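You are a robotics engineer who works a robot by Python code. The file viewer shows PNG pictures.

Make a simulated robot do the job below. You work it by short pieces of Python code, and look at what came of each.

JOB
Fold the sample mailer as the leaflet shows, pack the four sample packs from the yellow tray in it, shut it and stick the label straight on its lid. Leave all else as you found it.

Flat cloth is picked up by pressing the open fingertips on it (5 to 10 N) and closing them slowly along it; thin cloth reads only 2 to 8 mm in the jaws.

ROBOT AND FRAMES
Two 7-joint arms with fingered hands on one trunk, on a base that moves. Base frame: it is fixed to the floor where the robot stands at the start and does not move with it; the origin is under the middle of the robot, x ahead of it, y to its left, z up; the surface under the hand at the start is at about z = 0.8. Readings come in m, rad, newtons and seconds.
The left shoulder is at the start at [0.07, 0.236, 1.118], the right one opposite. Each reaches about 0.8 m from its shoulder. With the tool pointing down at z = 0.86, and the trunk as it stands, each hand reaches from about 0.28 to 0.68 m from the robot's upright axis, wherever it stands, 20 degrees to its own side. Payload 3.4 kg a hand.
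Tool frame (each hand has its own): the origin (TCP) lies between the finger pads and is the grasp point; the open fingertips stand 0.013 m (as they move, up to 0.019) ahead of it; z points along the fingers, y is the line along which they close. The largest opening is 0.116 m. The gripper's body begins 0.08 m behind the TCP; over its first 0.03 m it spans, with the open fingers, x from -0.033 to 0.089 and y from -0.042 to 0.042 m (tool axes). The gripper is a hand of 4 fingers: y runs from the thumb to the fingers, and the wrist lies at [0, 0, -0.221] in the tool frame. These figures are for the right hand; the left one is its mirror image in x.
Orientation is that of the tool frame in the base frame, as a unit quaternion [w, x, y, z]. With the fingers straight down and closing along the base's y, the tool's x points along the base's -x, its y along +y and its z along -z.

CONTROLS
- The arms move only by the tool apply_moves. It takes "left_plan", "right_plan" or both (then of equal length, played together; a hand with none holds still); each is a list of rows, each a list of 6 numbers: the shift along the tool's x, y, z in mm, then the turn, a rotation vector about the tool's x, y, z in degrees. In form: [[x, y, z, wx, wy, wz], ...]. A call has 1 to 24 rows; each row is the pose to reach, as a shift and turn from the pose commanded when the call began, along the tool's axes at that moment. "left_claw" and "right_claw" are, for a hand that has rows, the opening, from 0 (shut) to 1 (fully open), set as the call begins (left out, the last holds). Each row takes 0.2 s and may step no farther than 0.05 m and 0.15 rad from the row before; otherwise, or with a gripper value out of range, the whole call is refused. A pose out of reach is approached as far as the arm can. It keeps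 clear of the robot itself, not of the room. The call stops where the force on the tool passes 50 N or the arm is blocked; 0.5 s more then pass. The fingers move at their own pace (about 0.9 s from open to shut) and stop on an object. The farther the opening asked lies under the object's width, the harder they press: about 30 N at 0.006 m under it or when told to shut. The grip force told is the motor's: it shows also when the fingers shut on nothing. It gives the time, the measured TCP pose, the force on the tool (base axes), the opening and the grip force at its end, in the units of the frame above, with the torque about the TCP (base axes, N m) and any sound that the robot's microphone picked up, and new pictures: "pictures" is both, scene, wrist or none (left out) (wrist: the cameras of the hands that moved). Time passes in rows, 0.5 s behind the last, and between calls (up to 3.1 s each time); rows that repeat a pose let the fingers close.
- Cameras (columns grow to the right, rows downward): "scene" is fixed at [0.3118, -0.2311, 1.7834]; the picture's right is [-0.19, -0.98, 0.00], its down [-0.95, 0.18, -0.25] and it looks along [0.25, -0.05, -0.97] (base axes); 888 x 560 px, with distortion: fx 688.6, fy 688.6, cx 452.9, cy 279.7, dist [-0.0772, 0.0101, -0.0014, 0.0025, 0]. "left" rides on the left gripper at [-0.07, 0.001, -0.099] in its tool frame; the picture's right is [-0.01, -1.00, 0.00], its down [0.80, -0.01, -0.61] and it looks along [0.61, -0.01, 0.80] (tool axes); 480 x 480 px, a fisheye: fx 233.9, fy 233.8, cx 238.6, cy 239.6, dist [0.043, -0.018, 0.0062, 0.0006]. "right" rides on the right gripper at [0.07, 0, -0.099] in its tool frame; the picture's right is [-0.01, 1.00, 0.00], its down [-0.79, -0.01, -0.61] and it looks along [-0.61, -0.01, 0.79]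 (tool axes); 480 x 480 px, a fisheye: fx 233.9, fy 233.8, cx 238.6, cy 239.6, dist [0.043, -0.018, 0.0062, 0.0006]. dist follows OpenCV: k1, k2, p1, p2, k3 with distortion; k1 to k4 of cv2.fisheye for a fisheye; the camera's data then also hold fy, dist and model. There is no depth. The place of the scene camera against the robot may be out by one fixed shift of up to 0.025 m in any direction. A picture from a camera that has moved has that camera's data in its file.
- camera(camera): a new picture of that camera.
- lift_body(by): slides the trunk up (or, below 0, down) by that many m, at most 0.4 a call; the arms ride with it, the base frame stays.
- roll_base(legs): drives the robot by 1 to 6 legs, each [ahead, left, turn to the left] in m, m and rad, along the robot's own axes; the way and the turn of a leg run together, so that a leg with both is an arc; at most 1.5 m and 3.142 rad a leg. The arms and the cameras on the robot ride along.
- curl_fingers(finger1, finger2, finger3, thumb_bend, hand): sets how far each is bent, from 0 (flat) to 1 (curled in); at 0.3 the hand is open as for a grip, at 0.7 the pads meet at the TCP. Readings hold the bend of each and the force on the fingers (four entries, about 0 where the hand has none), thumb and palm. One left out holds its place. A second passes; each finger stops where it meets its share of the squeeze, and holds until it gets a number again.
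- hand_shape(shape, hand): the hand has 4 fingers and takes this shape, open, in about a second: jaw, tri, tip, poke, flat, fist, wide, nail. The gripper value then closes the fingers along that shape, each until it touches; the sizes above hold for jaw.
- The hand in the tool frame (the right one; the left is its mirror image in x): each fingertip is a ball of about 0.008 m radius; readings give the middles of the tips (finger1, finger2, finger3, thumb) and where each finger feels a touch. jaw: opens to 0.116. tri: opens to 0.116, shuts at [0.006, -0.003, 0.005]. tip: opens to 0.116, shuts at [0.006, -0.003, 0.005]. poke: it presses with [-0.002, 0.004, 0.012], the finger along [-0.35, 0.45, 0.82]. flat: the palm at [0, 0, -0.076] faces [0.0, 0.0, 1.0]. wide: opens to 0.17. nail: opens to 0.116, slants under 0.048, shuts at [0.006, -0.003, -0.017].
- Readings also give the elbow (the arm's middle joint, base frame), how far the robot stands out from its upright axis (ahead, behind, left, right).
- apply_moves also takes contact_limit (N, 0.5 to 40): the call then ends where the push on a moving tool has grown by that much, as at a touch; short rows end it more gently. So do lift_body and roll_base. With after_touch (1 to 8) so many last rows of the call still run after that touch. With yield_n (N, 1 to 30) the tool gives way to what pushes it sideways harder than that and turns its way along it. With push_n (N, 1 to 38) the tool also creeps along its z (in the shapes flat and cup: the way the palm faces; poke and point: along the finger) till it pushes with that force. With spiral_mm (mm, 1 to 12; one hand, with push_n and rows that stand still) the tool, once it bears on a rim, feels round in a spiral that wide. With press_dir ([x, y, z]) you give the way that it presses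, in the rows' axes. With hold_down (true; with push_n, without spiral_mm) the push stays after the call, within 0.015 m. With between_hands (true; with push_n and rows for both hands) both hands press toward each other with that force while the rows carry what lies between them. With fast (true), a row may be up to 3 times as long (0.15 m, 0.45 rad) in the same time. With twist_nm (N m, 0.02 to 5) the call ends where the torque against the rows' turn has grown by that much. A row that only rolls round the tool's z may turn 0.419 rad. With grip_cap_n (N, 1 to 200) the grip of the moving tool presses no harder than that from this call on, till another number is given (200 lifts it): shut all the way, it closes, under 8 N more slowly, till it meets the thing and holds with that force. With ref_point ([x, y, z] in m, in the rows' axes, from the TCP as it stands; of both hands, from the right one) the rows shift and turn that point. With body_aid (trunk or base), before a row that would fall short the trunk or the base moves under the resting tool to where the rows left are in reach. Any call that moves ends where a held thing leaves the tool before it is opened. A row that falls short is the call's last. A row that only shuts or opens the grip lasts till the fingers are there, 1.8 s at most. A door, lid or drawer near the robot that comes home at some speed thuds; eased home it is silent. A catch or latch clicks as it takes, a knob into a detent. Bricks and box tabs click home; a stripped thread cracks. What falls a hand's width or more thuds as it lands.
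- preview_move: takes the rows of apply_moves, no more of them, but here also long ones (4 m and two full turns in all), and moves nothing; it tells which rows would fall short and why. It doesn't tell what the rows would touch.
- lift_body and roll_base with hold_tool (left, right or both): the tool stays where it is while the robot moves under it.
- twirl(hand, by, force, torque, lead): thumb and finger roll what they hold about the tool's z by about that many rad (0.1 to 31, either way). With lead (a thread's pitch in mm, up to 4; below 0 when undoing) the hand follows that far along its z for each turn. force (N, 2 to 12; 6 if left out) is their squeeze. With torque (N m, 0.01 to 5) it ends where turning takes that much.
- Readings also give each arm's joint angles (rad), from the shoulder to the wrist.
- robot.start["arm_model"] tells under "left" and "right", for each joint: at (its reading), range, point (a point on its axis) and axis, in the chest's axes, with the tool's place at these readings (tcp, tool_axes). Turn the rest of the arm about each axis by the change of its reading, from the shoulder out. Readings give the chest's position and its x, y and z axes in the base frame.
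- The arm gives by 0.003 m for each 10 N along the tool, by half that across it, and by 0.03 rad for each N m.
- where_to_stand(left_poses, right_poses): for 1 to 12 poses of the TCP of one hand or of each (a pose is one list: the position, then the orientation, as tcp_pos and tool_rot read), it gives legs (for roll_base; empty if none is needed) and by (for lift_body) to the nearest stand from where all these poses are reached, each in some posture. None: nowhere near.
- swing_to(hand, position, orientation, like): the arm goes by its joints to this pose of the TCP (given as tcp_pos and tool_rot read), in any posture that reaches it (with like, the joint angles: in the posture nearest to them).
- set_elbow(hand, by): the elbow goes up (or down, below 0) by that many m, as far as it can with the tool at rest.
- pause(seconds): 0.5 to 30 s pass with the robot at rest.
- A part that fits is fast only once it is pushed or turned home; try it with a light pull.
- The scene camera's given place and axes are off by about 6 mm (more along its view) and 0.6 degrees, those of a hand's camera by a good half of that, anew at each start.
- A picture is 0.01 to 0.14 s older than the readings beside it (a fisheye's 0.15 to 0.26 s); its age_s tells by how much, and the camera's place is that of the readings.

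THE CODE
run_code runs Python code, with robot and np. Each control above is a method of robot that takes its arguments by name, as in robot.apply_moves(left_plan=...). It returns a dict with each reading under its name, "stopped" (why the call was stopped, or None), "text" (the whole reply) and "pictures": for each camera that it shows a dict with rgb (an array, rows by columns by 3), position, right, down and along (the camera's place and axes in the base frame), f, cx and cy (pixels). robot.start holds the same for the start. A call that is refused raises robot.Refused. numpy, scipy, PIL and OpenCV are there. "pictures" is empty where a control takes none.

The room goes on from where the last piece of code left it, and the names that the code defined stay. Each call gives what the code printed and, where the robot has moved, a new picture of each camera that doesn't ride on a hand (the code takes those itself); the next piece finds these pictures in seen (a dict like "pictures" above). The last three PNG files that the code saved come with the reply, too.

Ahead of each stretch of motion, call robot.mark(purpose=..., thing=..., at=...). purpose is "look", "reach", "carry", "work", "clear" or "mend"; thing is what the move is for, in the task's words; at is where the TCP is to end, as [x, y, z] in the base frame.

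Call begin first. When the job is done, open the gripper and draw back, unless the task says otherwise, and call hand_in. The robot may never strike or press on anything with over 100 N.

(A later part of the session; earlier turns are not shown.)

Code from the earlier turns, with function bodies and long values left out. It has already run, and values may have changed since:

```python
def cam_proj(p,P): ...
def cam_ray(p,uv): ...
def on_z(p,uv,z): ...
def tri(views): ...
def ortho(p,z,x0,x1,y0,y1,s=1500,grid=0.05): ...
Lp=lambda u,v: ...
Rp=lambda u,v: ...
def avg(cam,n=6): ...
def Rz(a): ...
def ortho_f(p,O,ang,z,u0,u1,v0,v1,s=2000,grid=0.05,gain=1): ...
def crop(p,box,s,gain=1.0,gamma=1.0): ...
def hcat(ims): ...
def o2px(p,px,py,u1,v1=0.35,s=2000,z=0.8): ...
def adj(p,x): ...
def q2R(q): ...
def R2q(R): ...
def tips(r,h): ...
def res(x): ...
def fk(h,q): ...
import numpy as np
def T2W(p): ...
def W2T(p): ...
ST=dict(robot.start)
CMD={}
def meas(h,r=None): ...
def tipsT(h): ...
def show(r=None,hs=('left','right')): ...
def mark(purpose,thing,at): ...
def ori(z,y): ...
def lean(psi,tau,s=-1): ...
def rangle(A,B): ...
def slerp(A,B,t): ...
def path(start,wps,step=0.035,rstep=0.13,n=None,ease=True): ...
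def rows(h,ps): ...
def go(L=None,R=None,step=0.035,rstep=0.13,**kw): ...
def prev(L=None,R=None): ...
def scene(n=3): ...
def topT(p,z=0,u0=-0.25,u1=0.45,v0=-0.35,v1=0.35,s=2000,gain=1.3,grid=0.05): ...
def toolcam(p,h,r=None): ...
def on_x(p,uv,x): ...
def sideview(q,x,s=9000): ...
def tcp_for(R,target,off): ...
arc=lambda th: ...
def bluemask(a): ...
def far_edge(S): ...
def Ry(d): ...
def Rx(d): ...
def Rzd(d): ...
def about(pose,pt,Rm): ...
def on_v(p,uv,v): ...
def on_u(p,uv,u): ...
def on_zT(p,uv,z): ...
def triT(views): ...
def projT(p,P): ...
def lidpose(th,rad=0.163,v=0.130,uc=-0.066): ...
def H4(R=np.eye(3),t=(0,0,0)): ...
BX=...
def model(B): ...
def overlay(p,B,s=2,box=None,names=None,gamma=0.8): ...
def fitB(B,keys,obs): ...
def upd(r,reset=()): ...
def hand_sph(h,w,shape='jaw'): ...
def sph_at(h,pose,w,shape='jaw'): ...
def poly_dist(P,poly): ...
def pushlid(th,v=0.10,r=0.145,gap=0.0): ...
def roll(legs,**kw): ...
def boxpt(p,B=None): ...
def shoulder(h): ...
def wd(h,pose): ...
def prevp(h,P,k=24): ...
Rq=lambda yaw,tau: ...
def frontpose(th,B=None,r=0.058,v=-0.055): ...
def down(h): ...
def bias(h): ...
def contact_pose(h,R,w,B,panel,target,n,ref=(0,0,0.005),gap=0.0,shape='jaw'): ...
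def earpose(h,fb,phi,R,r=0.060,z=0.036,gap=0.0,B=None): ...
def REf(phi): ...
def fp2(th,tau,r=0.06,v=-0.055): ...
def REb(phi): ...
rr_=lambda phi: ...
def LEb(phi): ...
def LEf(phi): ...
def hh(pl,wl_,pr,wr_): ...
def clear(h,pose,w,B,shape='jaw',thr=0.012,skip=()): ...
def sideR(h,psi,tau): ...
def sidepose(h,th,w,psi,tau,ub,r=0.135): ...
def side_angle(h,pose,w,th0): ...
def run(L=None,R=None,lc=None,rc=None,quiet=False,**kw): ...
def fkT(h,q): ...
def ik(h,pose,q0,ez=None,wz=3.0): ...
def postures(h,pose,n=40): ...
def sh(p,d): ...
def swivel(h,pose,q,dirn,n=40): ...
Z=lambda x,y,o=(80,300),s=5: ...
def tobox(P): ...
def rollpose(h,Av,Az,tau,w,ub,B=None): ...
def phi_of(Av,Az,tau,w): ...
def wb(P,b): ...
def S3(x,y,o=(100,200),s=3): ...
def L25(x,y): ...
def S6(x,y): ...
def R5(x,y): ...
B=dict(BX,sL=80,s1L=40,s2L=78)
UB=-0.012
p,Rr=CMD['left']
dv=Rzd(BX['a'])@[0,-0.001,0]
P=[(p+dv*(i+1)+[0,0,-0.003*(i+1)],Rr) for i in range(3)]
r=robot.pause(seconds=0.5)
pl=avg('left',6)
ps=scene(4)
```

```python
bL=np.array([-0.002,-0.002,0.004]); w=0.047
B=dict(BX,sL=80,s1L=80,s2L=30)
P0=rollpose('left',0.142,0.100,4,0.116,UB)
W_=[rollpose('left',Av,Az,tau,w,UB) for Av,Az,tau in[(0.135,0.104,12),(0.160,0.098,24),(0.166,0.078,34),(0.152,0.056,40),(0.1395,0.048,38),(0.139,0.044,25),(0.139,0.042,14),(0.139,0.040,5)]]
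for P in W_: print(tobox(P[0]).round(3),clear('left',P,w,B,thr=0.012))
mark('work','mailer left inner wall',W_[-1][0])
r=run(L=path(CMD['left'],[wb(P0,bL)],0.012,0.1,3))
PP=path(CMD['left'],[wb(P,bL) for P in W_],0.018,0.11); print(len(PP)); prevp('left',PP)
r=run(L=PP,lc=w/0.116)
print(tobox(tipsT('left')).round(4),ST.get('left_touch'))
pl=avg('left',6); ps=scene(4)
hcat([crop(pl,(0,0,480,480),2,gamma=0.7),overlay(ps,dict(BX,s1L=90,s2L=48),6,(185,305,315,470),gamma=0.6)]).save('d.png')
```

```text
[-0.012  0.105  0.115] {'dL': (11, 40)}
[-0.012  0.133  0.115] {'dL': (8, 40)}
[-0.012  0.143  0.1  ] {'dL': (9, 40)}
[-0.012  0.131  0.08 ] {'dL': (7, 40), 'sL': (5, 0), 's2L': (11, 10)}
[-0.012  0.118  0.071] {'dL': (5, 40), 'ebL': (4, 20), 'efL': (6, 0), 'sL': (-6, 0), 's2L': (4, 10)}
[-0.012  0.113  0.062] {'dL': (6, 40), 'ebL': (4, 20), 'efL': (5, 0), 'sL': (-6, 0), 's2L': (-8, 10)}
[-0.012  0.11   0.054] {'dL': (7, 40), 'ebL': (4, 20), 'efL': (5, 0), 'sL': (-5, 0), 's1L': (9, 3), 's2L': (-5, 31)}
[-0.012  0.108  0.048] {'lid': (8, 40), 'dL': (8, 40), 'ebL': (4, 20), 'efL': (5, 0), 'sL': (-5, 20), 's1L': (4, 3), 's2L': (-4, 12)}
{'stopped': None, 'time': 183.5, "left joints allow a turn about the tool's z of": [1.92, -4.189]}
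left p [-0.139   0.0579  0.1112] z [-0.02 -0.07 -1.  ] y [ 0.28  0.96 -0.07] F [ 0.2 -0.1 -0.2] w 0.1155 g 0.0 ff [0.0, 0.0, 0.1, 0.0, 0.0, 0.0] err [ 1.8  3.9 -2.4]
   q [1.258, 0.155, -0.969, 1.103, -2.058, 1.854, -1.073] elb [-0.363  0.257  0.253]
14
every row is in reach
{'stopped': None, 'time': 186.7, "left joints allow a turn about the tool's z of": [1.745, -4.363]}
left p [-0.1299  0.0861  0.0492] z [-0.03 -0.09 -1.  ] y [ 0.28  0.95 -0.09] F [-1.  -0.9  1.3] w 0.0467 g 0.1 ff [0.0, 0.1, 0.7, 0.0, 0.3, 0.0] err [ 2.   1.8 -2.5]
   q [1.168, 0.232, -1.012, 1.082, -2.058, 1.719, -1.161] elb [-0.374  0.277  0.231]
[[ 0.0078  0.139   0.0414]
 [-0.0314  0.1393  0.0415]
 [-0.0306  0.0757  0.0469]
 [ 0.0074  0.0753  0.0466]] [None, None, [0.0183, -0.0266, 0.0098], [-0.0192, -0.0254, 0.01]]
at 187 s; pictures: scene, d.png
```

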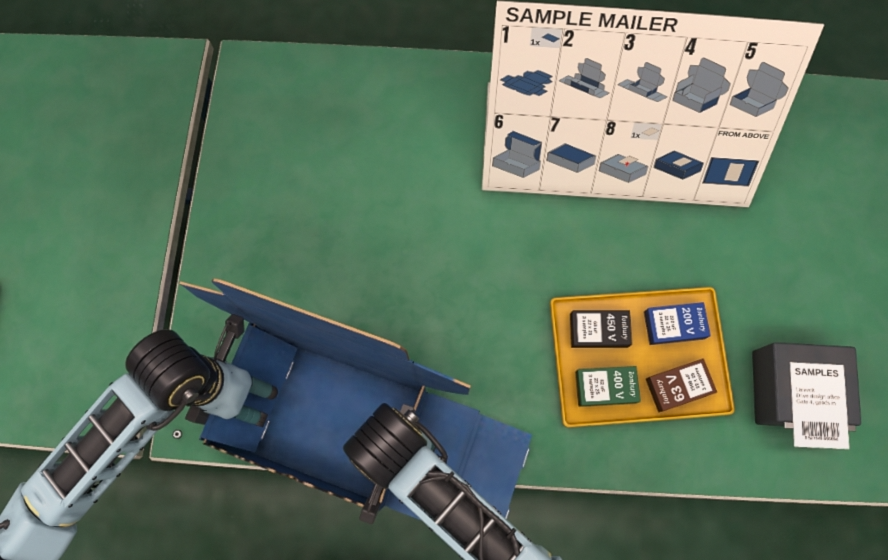

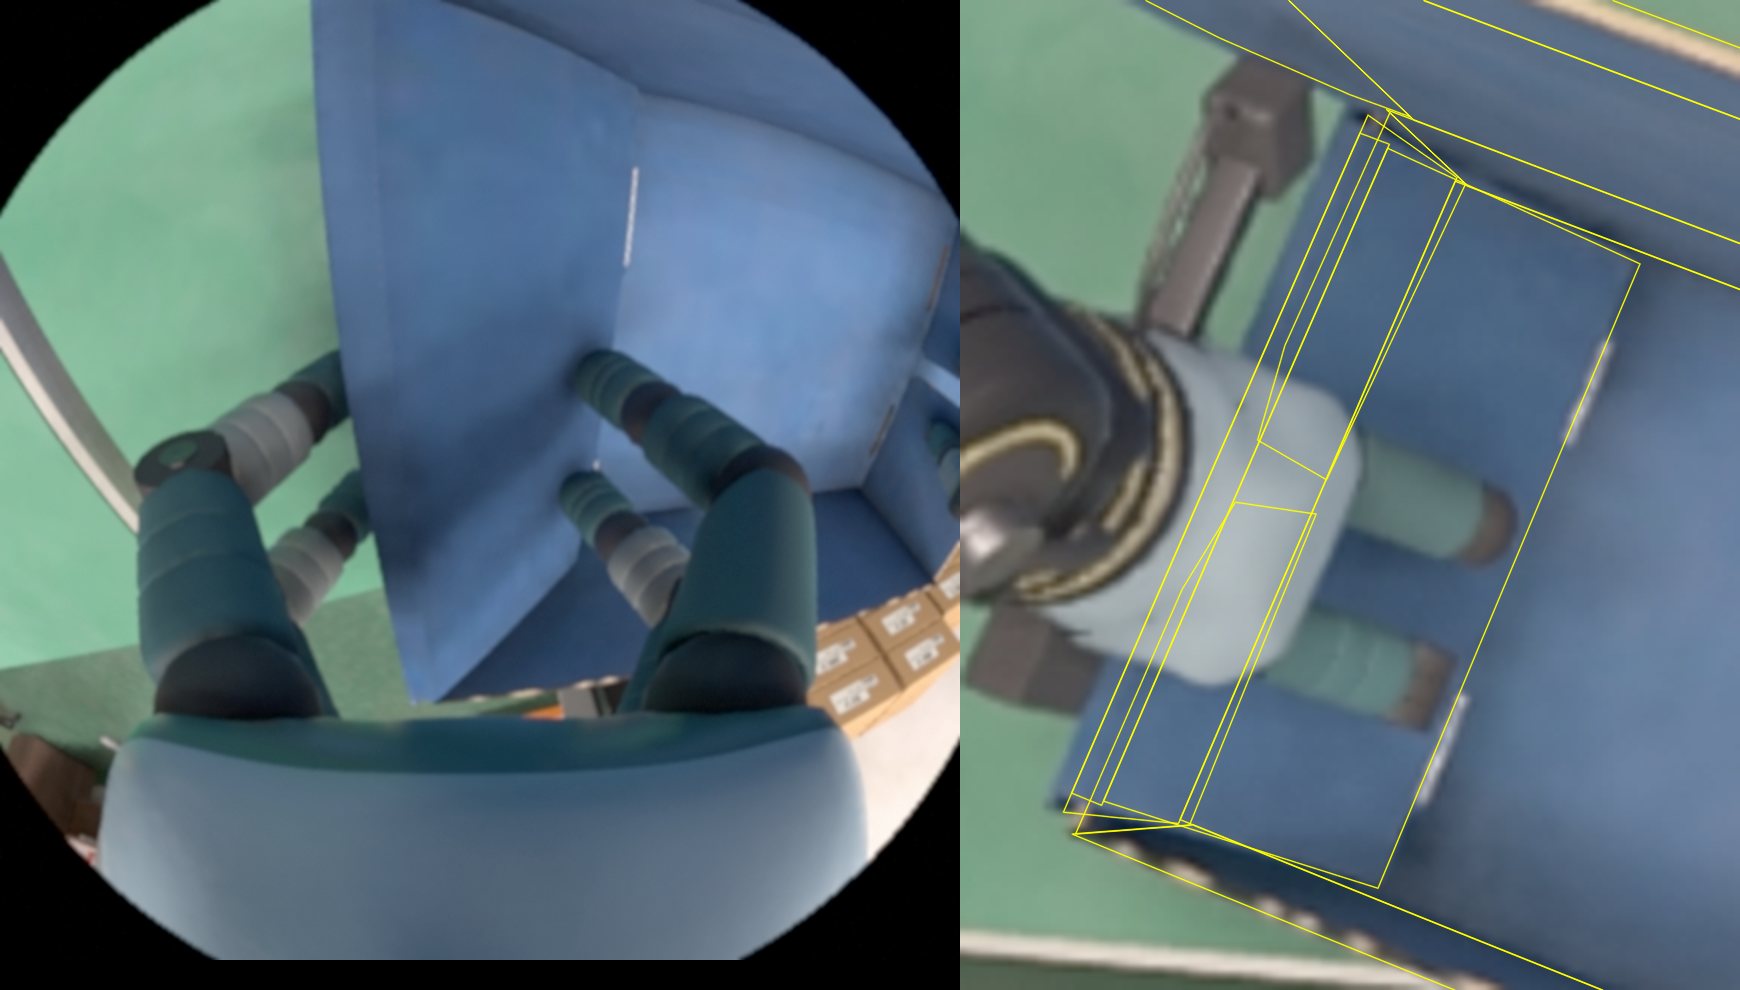

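```python
bL=bias('left'); print(bL)
P=(boxpt([UB,0.1255,0.037])+bL,sideR('left',90,0))
r=run(L=path(CMD['left'],[P],0.02,0.13,4)+[P]*4,lc=0,grip_cap_n=30)
print([l for l in r['text'].split('\n') if 'ound' in l or 'click' in l or 'heard' in l])
print(tobox(tipsT('left')).round(4),ST['left_fingertips'],ST.get('left_touch'))
pl=avg('left',8); pr=avg('right',8); ps=scene(8)
hcat([crop(pr,(420,190,480,330),7,gamma=0.55),crop(pl,(200,20,310,200),5.4,gamma=0.6),crop(ps,(195,310,295,460),6.5,gamma=0.55)]).save('f.png')
```

```text
[-0.002  -0.0018  0.0025]
{'stopped': None, 'time': 188.9, "left joints allow a turn about the tool's z of": [1.745, -4.363]}
left p [-0.1235  0.1054  0.035 ] z [-0.01 -0.   -1.  ] y [ 0.29  0.96 -0.01] F [0.9 3.5 0.6] w 0.0224 g 30.8 ff [21.8, 21.7, 20.7, 0.0, 19.4, 0.0] err [ 3.4  4.2 -4.5]
   q [1.173, 0.236, -1.061, 1.061, -2.105, 1.716, -1.171] elb [-0.375  0.279  0.23 ]
[]
[[ 0.0077  0.1287  0.035 ]
 [-0.0301  0.1283  0.0352]
 [-0.03    0.109   0.0334]
 [ 0.008   0.1105  0.0347]] [[-0.019, 0.0005, -0.0001], [0.0188, 0.0001, -0.0001], [0.0186, -0.0192, 0.0018], [-0.0193, -0.0177, 0.0003]] [[-0.0192, -0.0037, 0.0009], [0.0192, -0.0052, 0.0017], [0.0189, -0.0139, 0.0017], [-0.0191, -0.0144, 0.0013]]
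at 189 s; pictures: scene, f.png
```

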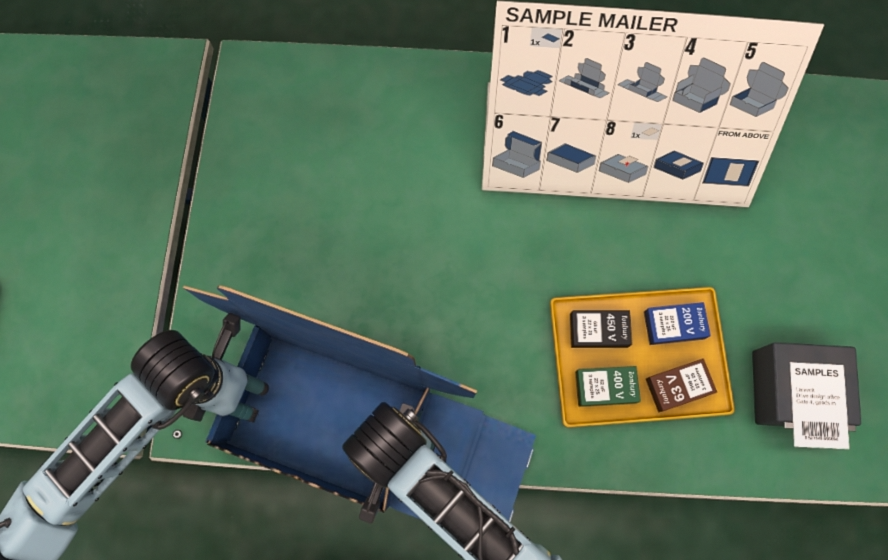

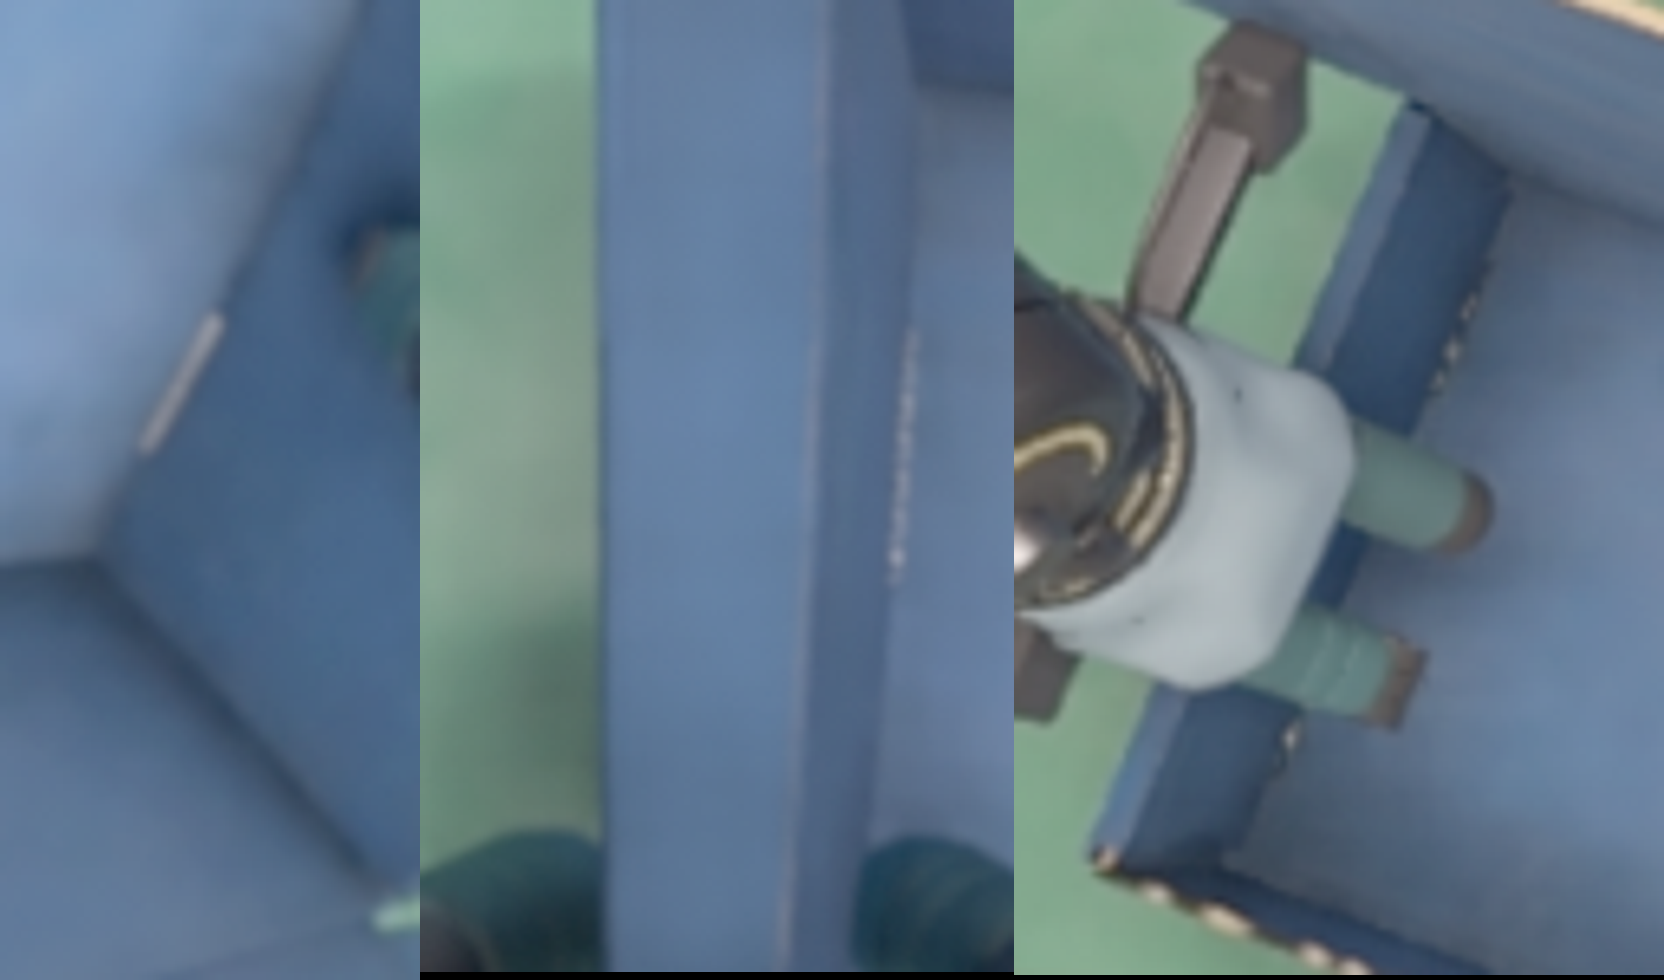

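```python
B=dict(BX,s1L=90,s2L=90,sL=90,v=BX['v']-0.006,u=BX['u']-0.002,back=89,front=88)
hcat([overlay(pl,B,2,names=['sL','s1L','s2L','base'],gamma=0.7),overlay(pr,B,2,gamma=0.7)]).save('d.png')
overlay(ps,B,3,(100,200,560,560)).save('e.png')
show(); print(tobox(tipsT('right')).round(4))
```

```text
left p [-0.1235  0.1054  0.035 ] z [-0.01 -0.   -1.  ] y [ 0.29  0.96 -0.01] F [0.9 3.5 0.6] w 0.0224 g 30.8 ff [21.8, 21.7, 20.7, 0.0, 19.4, 0.0] err [ 3.4  4.2 -4.5]
   q [1.173, 0.236, -1.061, 1.061, -2.105, 1.716, -1.171] elb [-0.375  0.279  0.23 ]
right p [-0.1865 -0.138   0.0441] z [ 0.  0. -1.] y [0.28 0.96 0.  ] F [-0.4  2.9 13.4] w 0.0001 g 14.3 ff [14.9, 14.9, 15.7, 0.0, 15.5, 0.1] err [-0.8  1.6 -4. ]
   q [1.229, 0.571, -1.278, 1.529, 1.281, -1.658, -0.391] elb [-0.397 -0.357  0.246]
[[-0.0215 -0.1147  0.0401]
 [ 0.0158 -0.1165  0.04  ]
 [ 0.0163 -0.1292  0.0394]
 [-0.0206 -0.1261  0.0396]]
at 189 s; pictures: d.png, e.png
```

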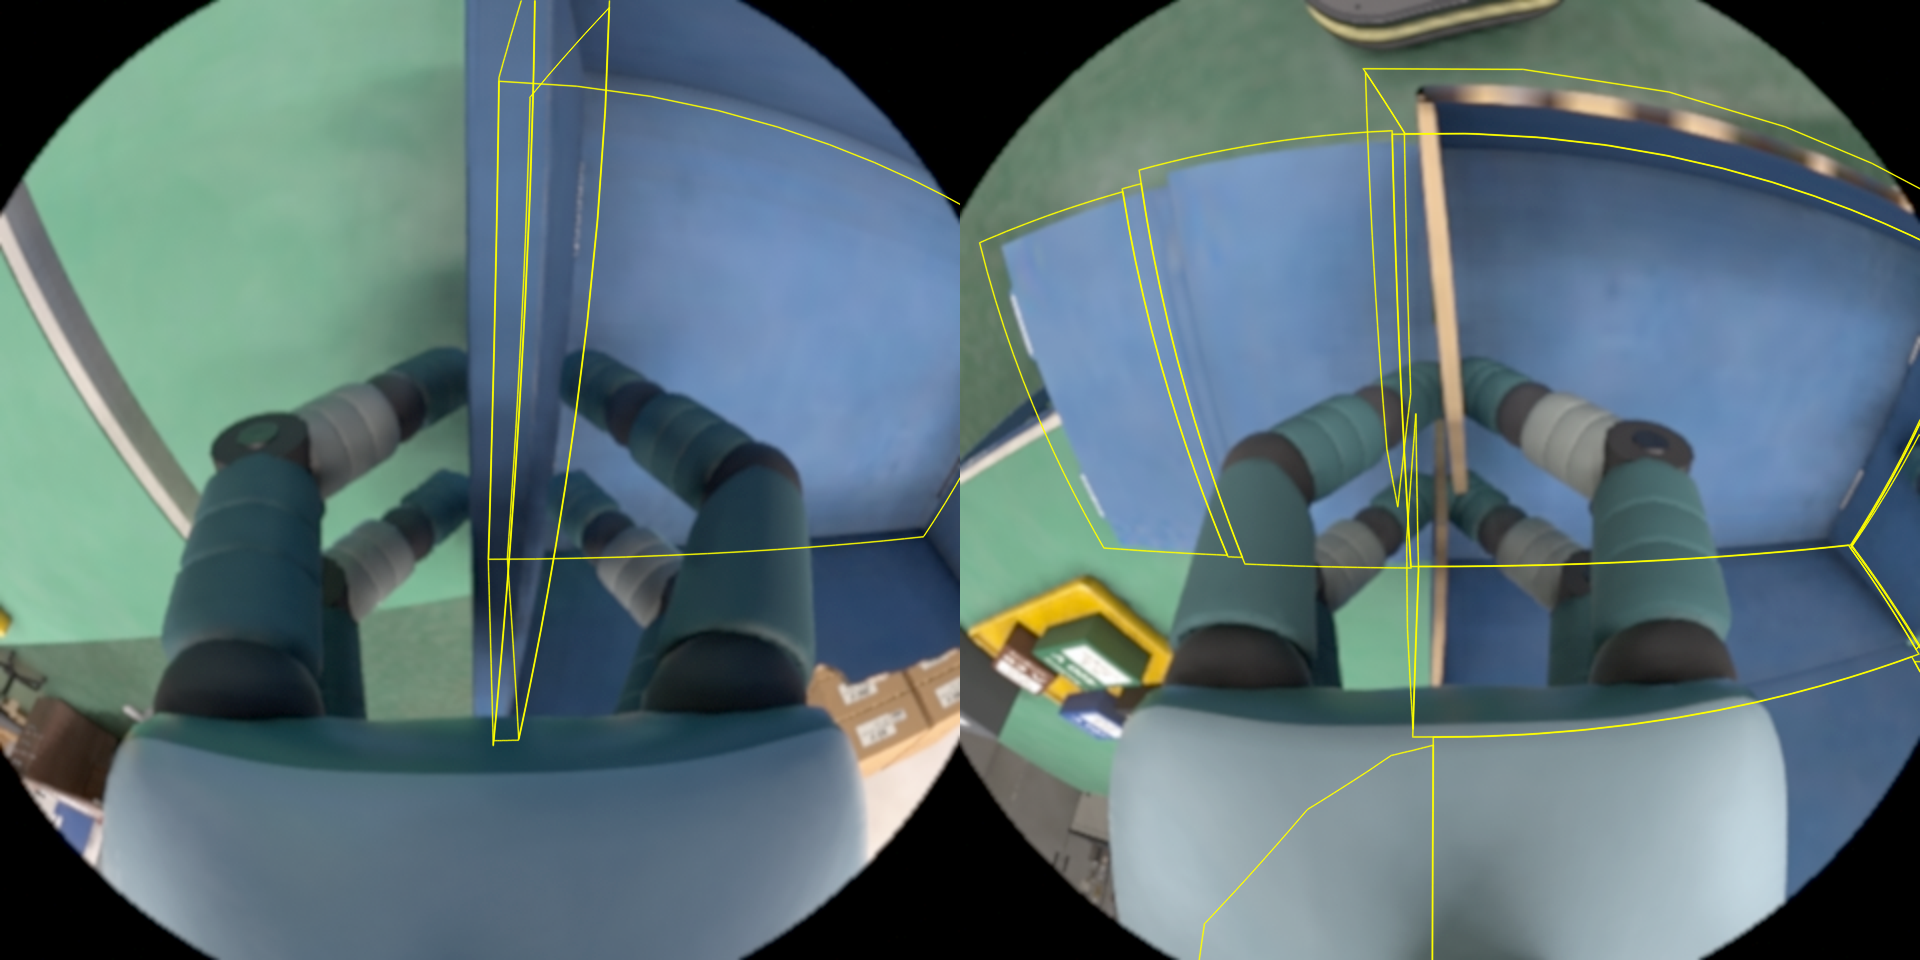

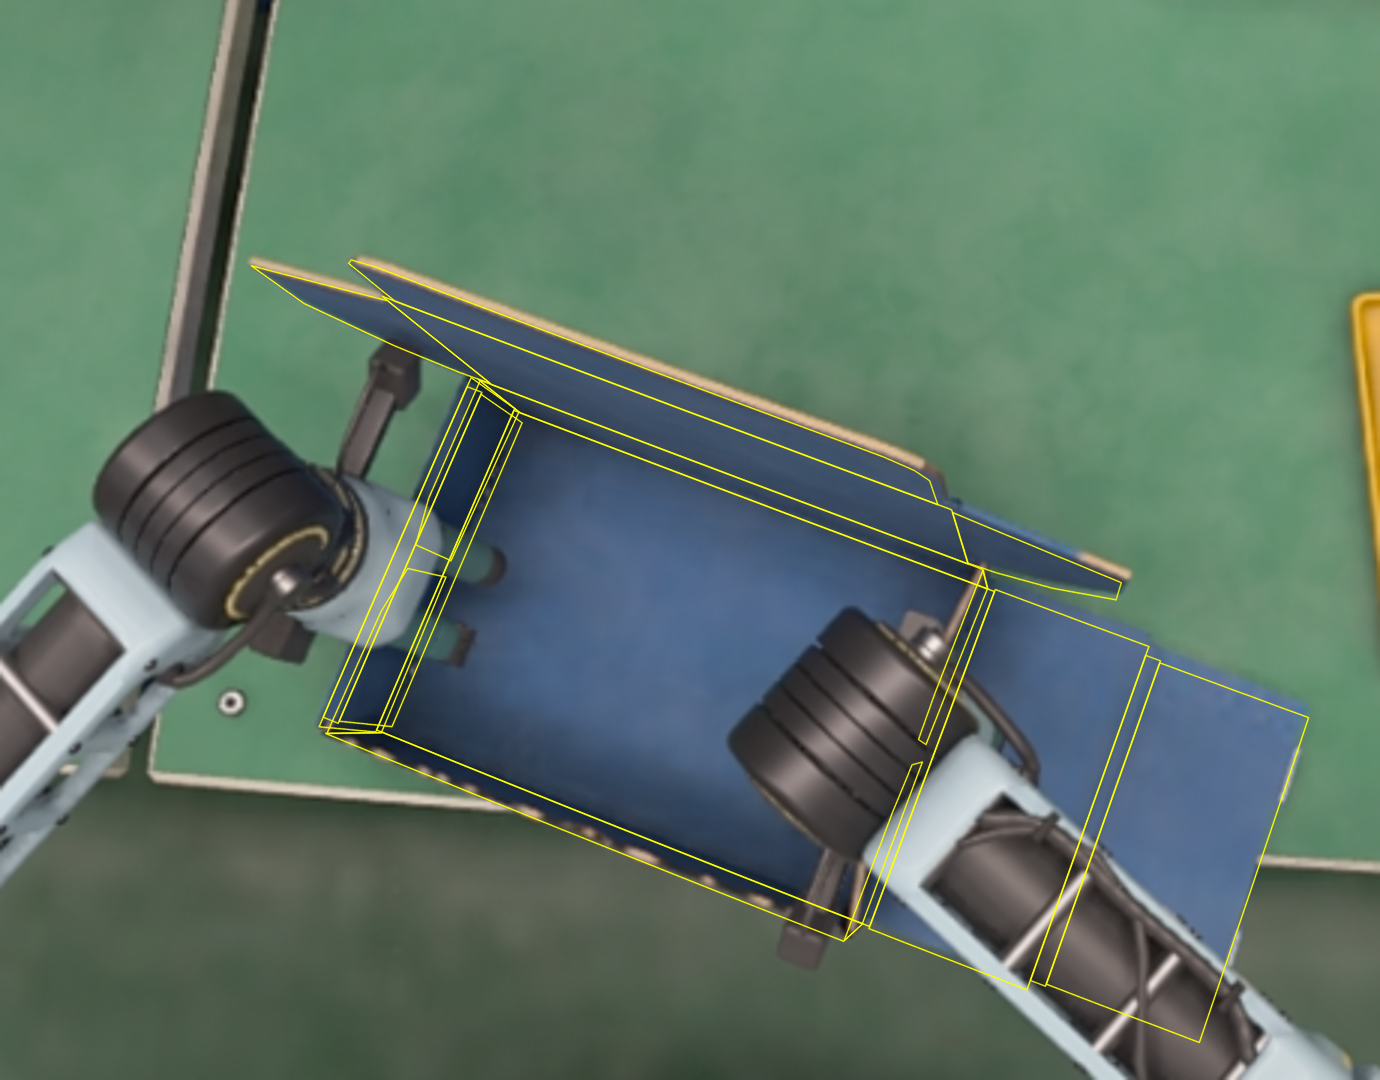

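```python
r=robot.pause(seconds=0.5); upd(r); show(r)
print([l for l in r['text'].split('\n') if 'ound' in l or 'click' in l or 'heard' in l])
print(tobox(tipsT('left')).round(4),ST['left_fingertips'],ST.get('left_touch'))
pl=avg('left',8); pr=avg('right',8); ps=scene(8)
hcat([crop(pr,(420,190,480,330),7,gamma=0.55),crop(pl,(200,20,310,200),5.4,gamma=0.6),crop(ps,(195,310,295,460),6.5,gamma=0.55)]).save('f.png')
hcat([overlay(pl,B,2,names=['sL','s1L','s2L','base'],gamma=0.7),overlay(pr,B,2,gamma=0.7)]).save('d.png')
```

```text
{'stopped': None, 'time': 189.4}
left p [-0.1235  0.1057  0.0353] z [-0.  0. -1.] y [ 0.29  0.96 -0.  ] F [0.4 4.4 0. ] w 0.021 g 29.7 ff [25.0, 25.7, 23.8, 0.0, 22.9, 0.0] err [ 3.4  4.5 -4.2]
   q [1.173, 0.239, -1.063, 1.066, -2.107, 1.716, -1.168] elb [-0.374  0.279  0.231]
right p [-0.1866 -0.138   0.0441] z [ 0.  0. -1.] y [0.28 0.96 0.  ] F [ 0.6  1.2 13. ] w 0.0001 g 14.2 ff [14.9, 15.0, 15.6, 0.0, 15.6, 0.1] err [-0.9  1.6 -4. ]
   q [1.229, 0.571, -1.278, 1.531, 1.281, -1.656, -0.391] elb [-0.397 -0.357  0.246]
[]
[[ 0.008   0.1284  0.0339]
 [-0.0302  0.1285  0.0334]
 [-0.0301  0.1093  0.0336]
 [ 0.0077  0.1091  0.0332]] [[-0.0195, 0.0, 0.0013], [0.0187, 0.0, 0.002], [0.0186, -0.0192, 0.0018], [-0.0192, -0.0193, 0.002]] [[-0.0198, -0.0039, 0.0008], [0.0189, -0.0047, 0.0008], [0.0195, -0.0136, 0.0012], [-0.018, -0.0136, 0.0017]]
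at 189 s; pictures: scene, f.png, d.png
```

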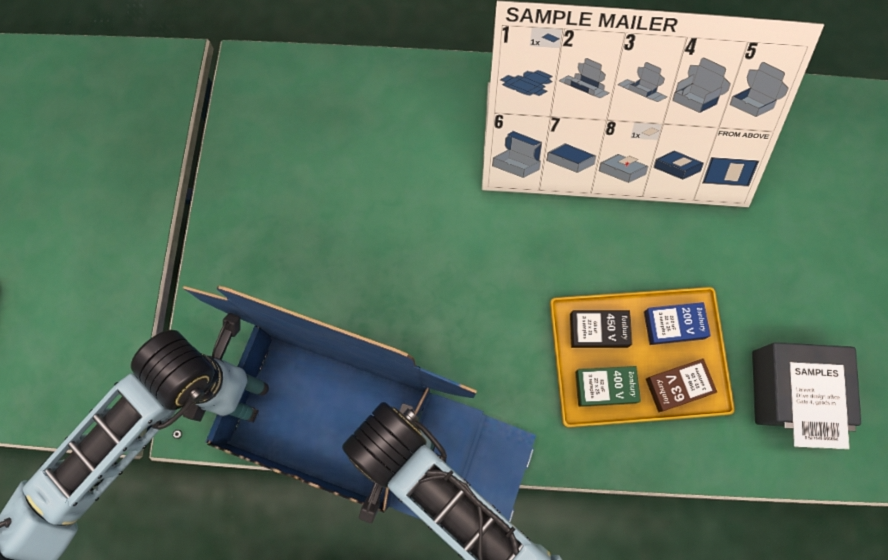

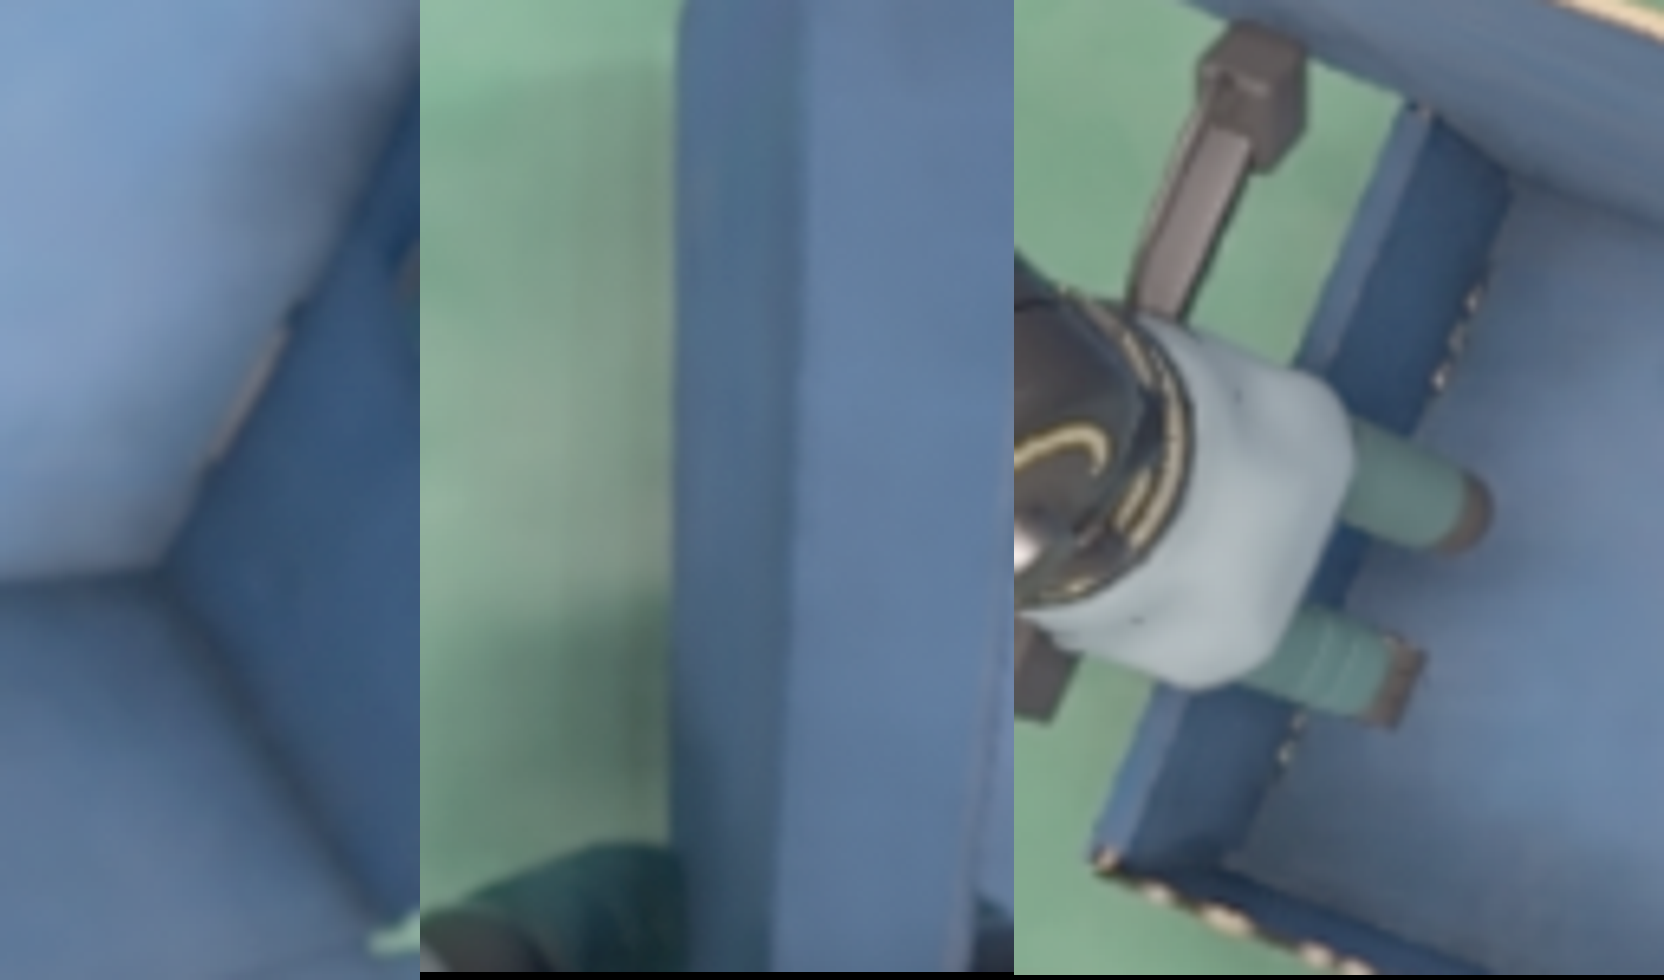

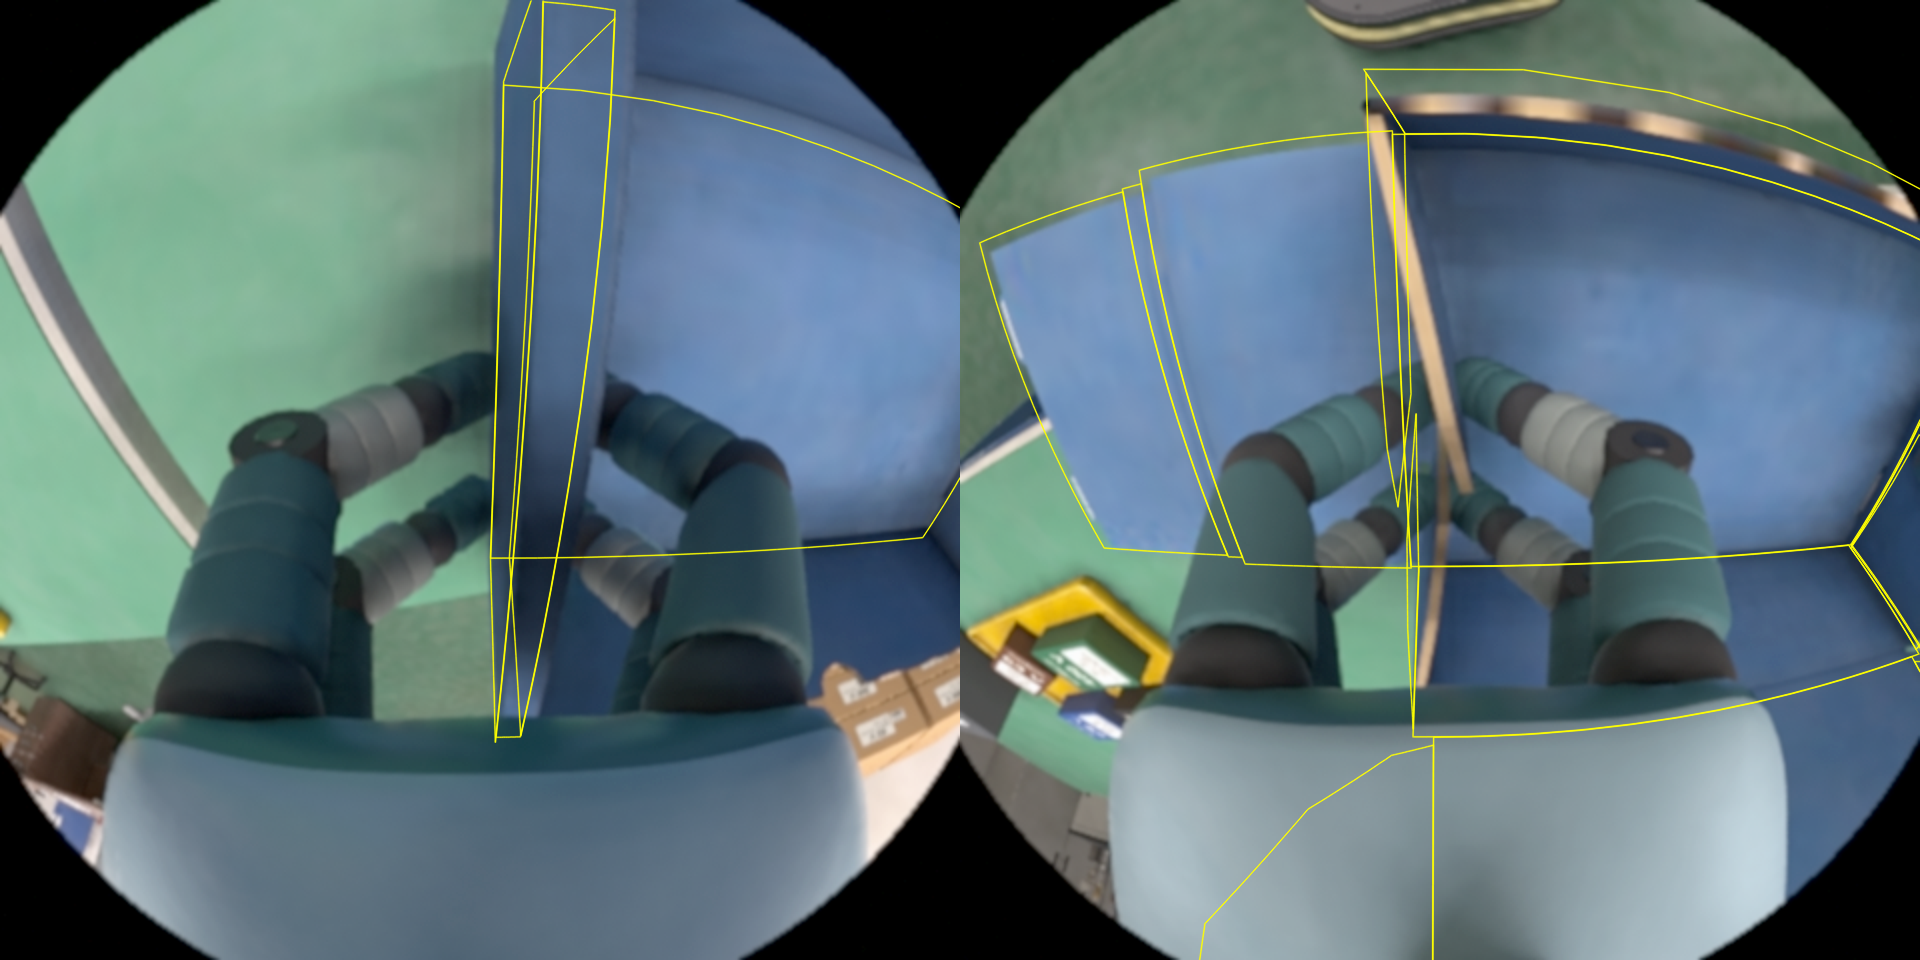

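```python
obs=[(ps,'s2R',1,S3(1308,713)),(ps,'front',2,S3(326,734)),(ps,'back',2,S3(983,566)),(ps,'dL',4,S3(251,261)),(ps,'dR',4,S3(1131,575))]
BX.update(s1L=90,s2L=90,sL=90,front=88.5)
fitB(BX,['u','v','a','back'],obs)
print(tobox(tipsT('left')).round(4))
bL=np.array([-0.002,-0.002,0.004])
p,Rr=CMD['left']
P=(boxpt([-0.016,0.118,0.040])+bL,sideR('left',90,-4))
mark('clear','mailer left side wall',P[0]-bL)
r=run(L=[(p,Rr)]*2+path((p,Rr),[P],0.01,0.1,4),lc=1)
print([l for l in r['text'].split('\n') if 'ound' in l or 'click' in l])
pl=avg('left',4); pr=avg('right',8); ps=scene(8)
hcat([crop(pr,(420,190,480,330),7,gamma=0.55),crop(pl,(0,0,480,480),2,gamma=0.7),crop(ps,(195,310,295,460),6.5,gamma=0.55)]).save('g.png')
```

```text
{'u': np.float64(-0.1511), 'v': np.float64(-0.0273), 'a': np.float64(-16.1247), 'back': np.float64(88.2481)} [ 0.7  0.5  0.5  0.1  0.4 -0.1  0.8  0.3 -2.  -0.6]
[[ 0.009   0.1352  0.0339]
 [-0.0292  0.1356  0.0334]
 [-0.0293  0.1164  0.0336]
 [ 0.0085  0.1159  0.0332]]
{'stopped': None, 'time': 192.1, "left joints allow a turn about the tool's z of": [1.92, -4.363]}
left p [-0.133   0.0905  0.0415] z [ 0.02  0.06 -1.  ] y [0.28 0.96 0.07] F [-0.1 -0.9  0.6] w 0.1158 g 0.1 ff [0.0, 0.1, 0.0, 0.0, 0.0, 0.2] err [ 2.7  2.  -2.5]
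   q [1.162, 0.201, -1.066, 1.112, -2.18, 1.766, -1.105] elb [-0.375  0.269  0.228]
[]
at 192 s; pictures: scene
```

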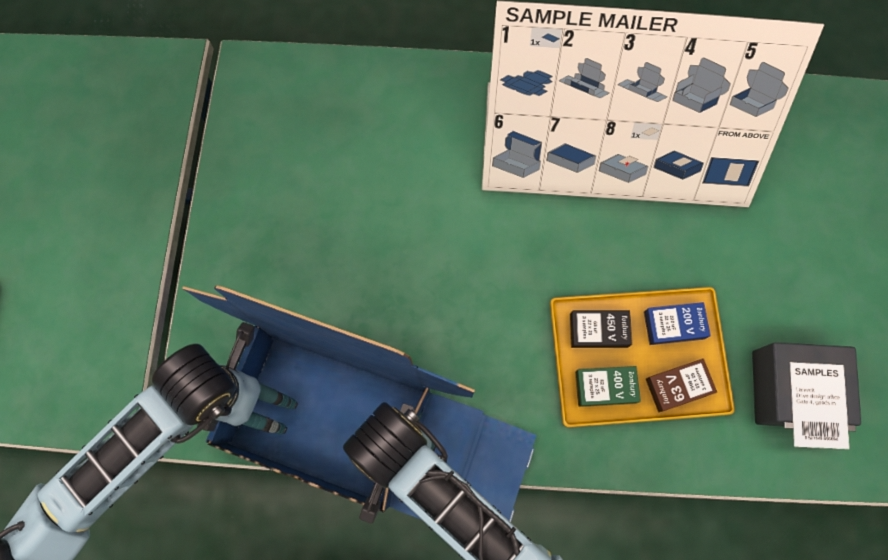

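```python
hcat([crop(pr,(420,190,480,330),6,gamma=0.55),crop(pl,(0,0,480,480),1.9,gamma=0.7),crop(ps,(195,310,295,460),6,gamma=0.55)]).save('g.png')
B=dict(BX)
Ph=rollpose('left',0.139,0.056,-20,0.116,-0.020)
print(tobox(Ph[0]),clear('left',Ph,0.116,B,thr=0.02),hh(Ph,0.116,meas('right'),0.0),wd('left',Ph))
print(ik('left',Ph,np.array(ST['left_joint angles'])))
for tau,Az in((-12,0.038),(-15,0.045),(-25,0.066)):
    P=rollpose('left',0.139,Az,tau,0.116,-0.020); print(tau,clear('left',P,0.116,B,thr=0.02))
```

```text
[-0.02    0.0753  0.0381] {'base': (1, 10), 'lid': (13, 40), 'ebL': (0, 22), 'efL': (-6, 2), 'sL': (-10, 2), 's1L': (-8, 3), 's2L': (-8, 3), 'table': (3, 10)} 0.015 0.535
(array([ 1.215 , -0.017 , -1.2384,  0.9942, -2.338 ,  1.8508, -0.9662]), 0.0, array([-0.3707,  0.2074,  0.2372]))
-12 {'base': (0, 10), 'lid': (13, 40), 'ebL': (-4, 23), 'efL': (-12, 3), 'sL': (-8, 23), 's1L': (-11, 24), 's2L': (-11, 24), 'table': (3, 10)}
-15 {'base': (1, 10), 'lid': (13, 40), 'ebL': (-2, 22), 'efL': (-10, 3), 'sL': (-8, 22), 's1L': (-6, 3), 's2L': (-9, 23), 'table': (3, 10)}
-25 {'base': (0, 10), 'lid': (13, 40), 'ebL': (4, 21), 'efL': (-4, 2), 'sL': (-9, 22), 's1L': (-9, 2), 's2L': (-4, 2), 'table': (2, 10)}
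at 192 s; pictures: g.png
```

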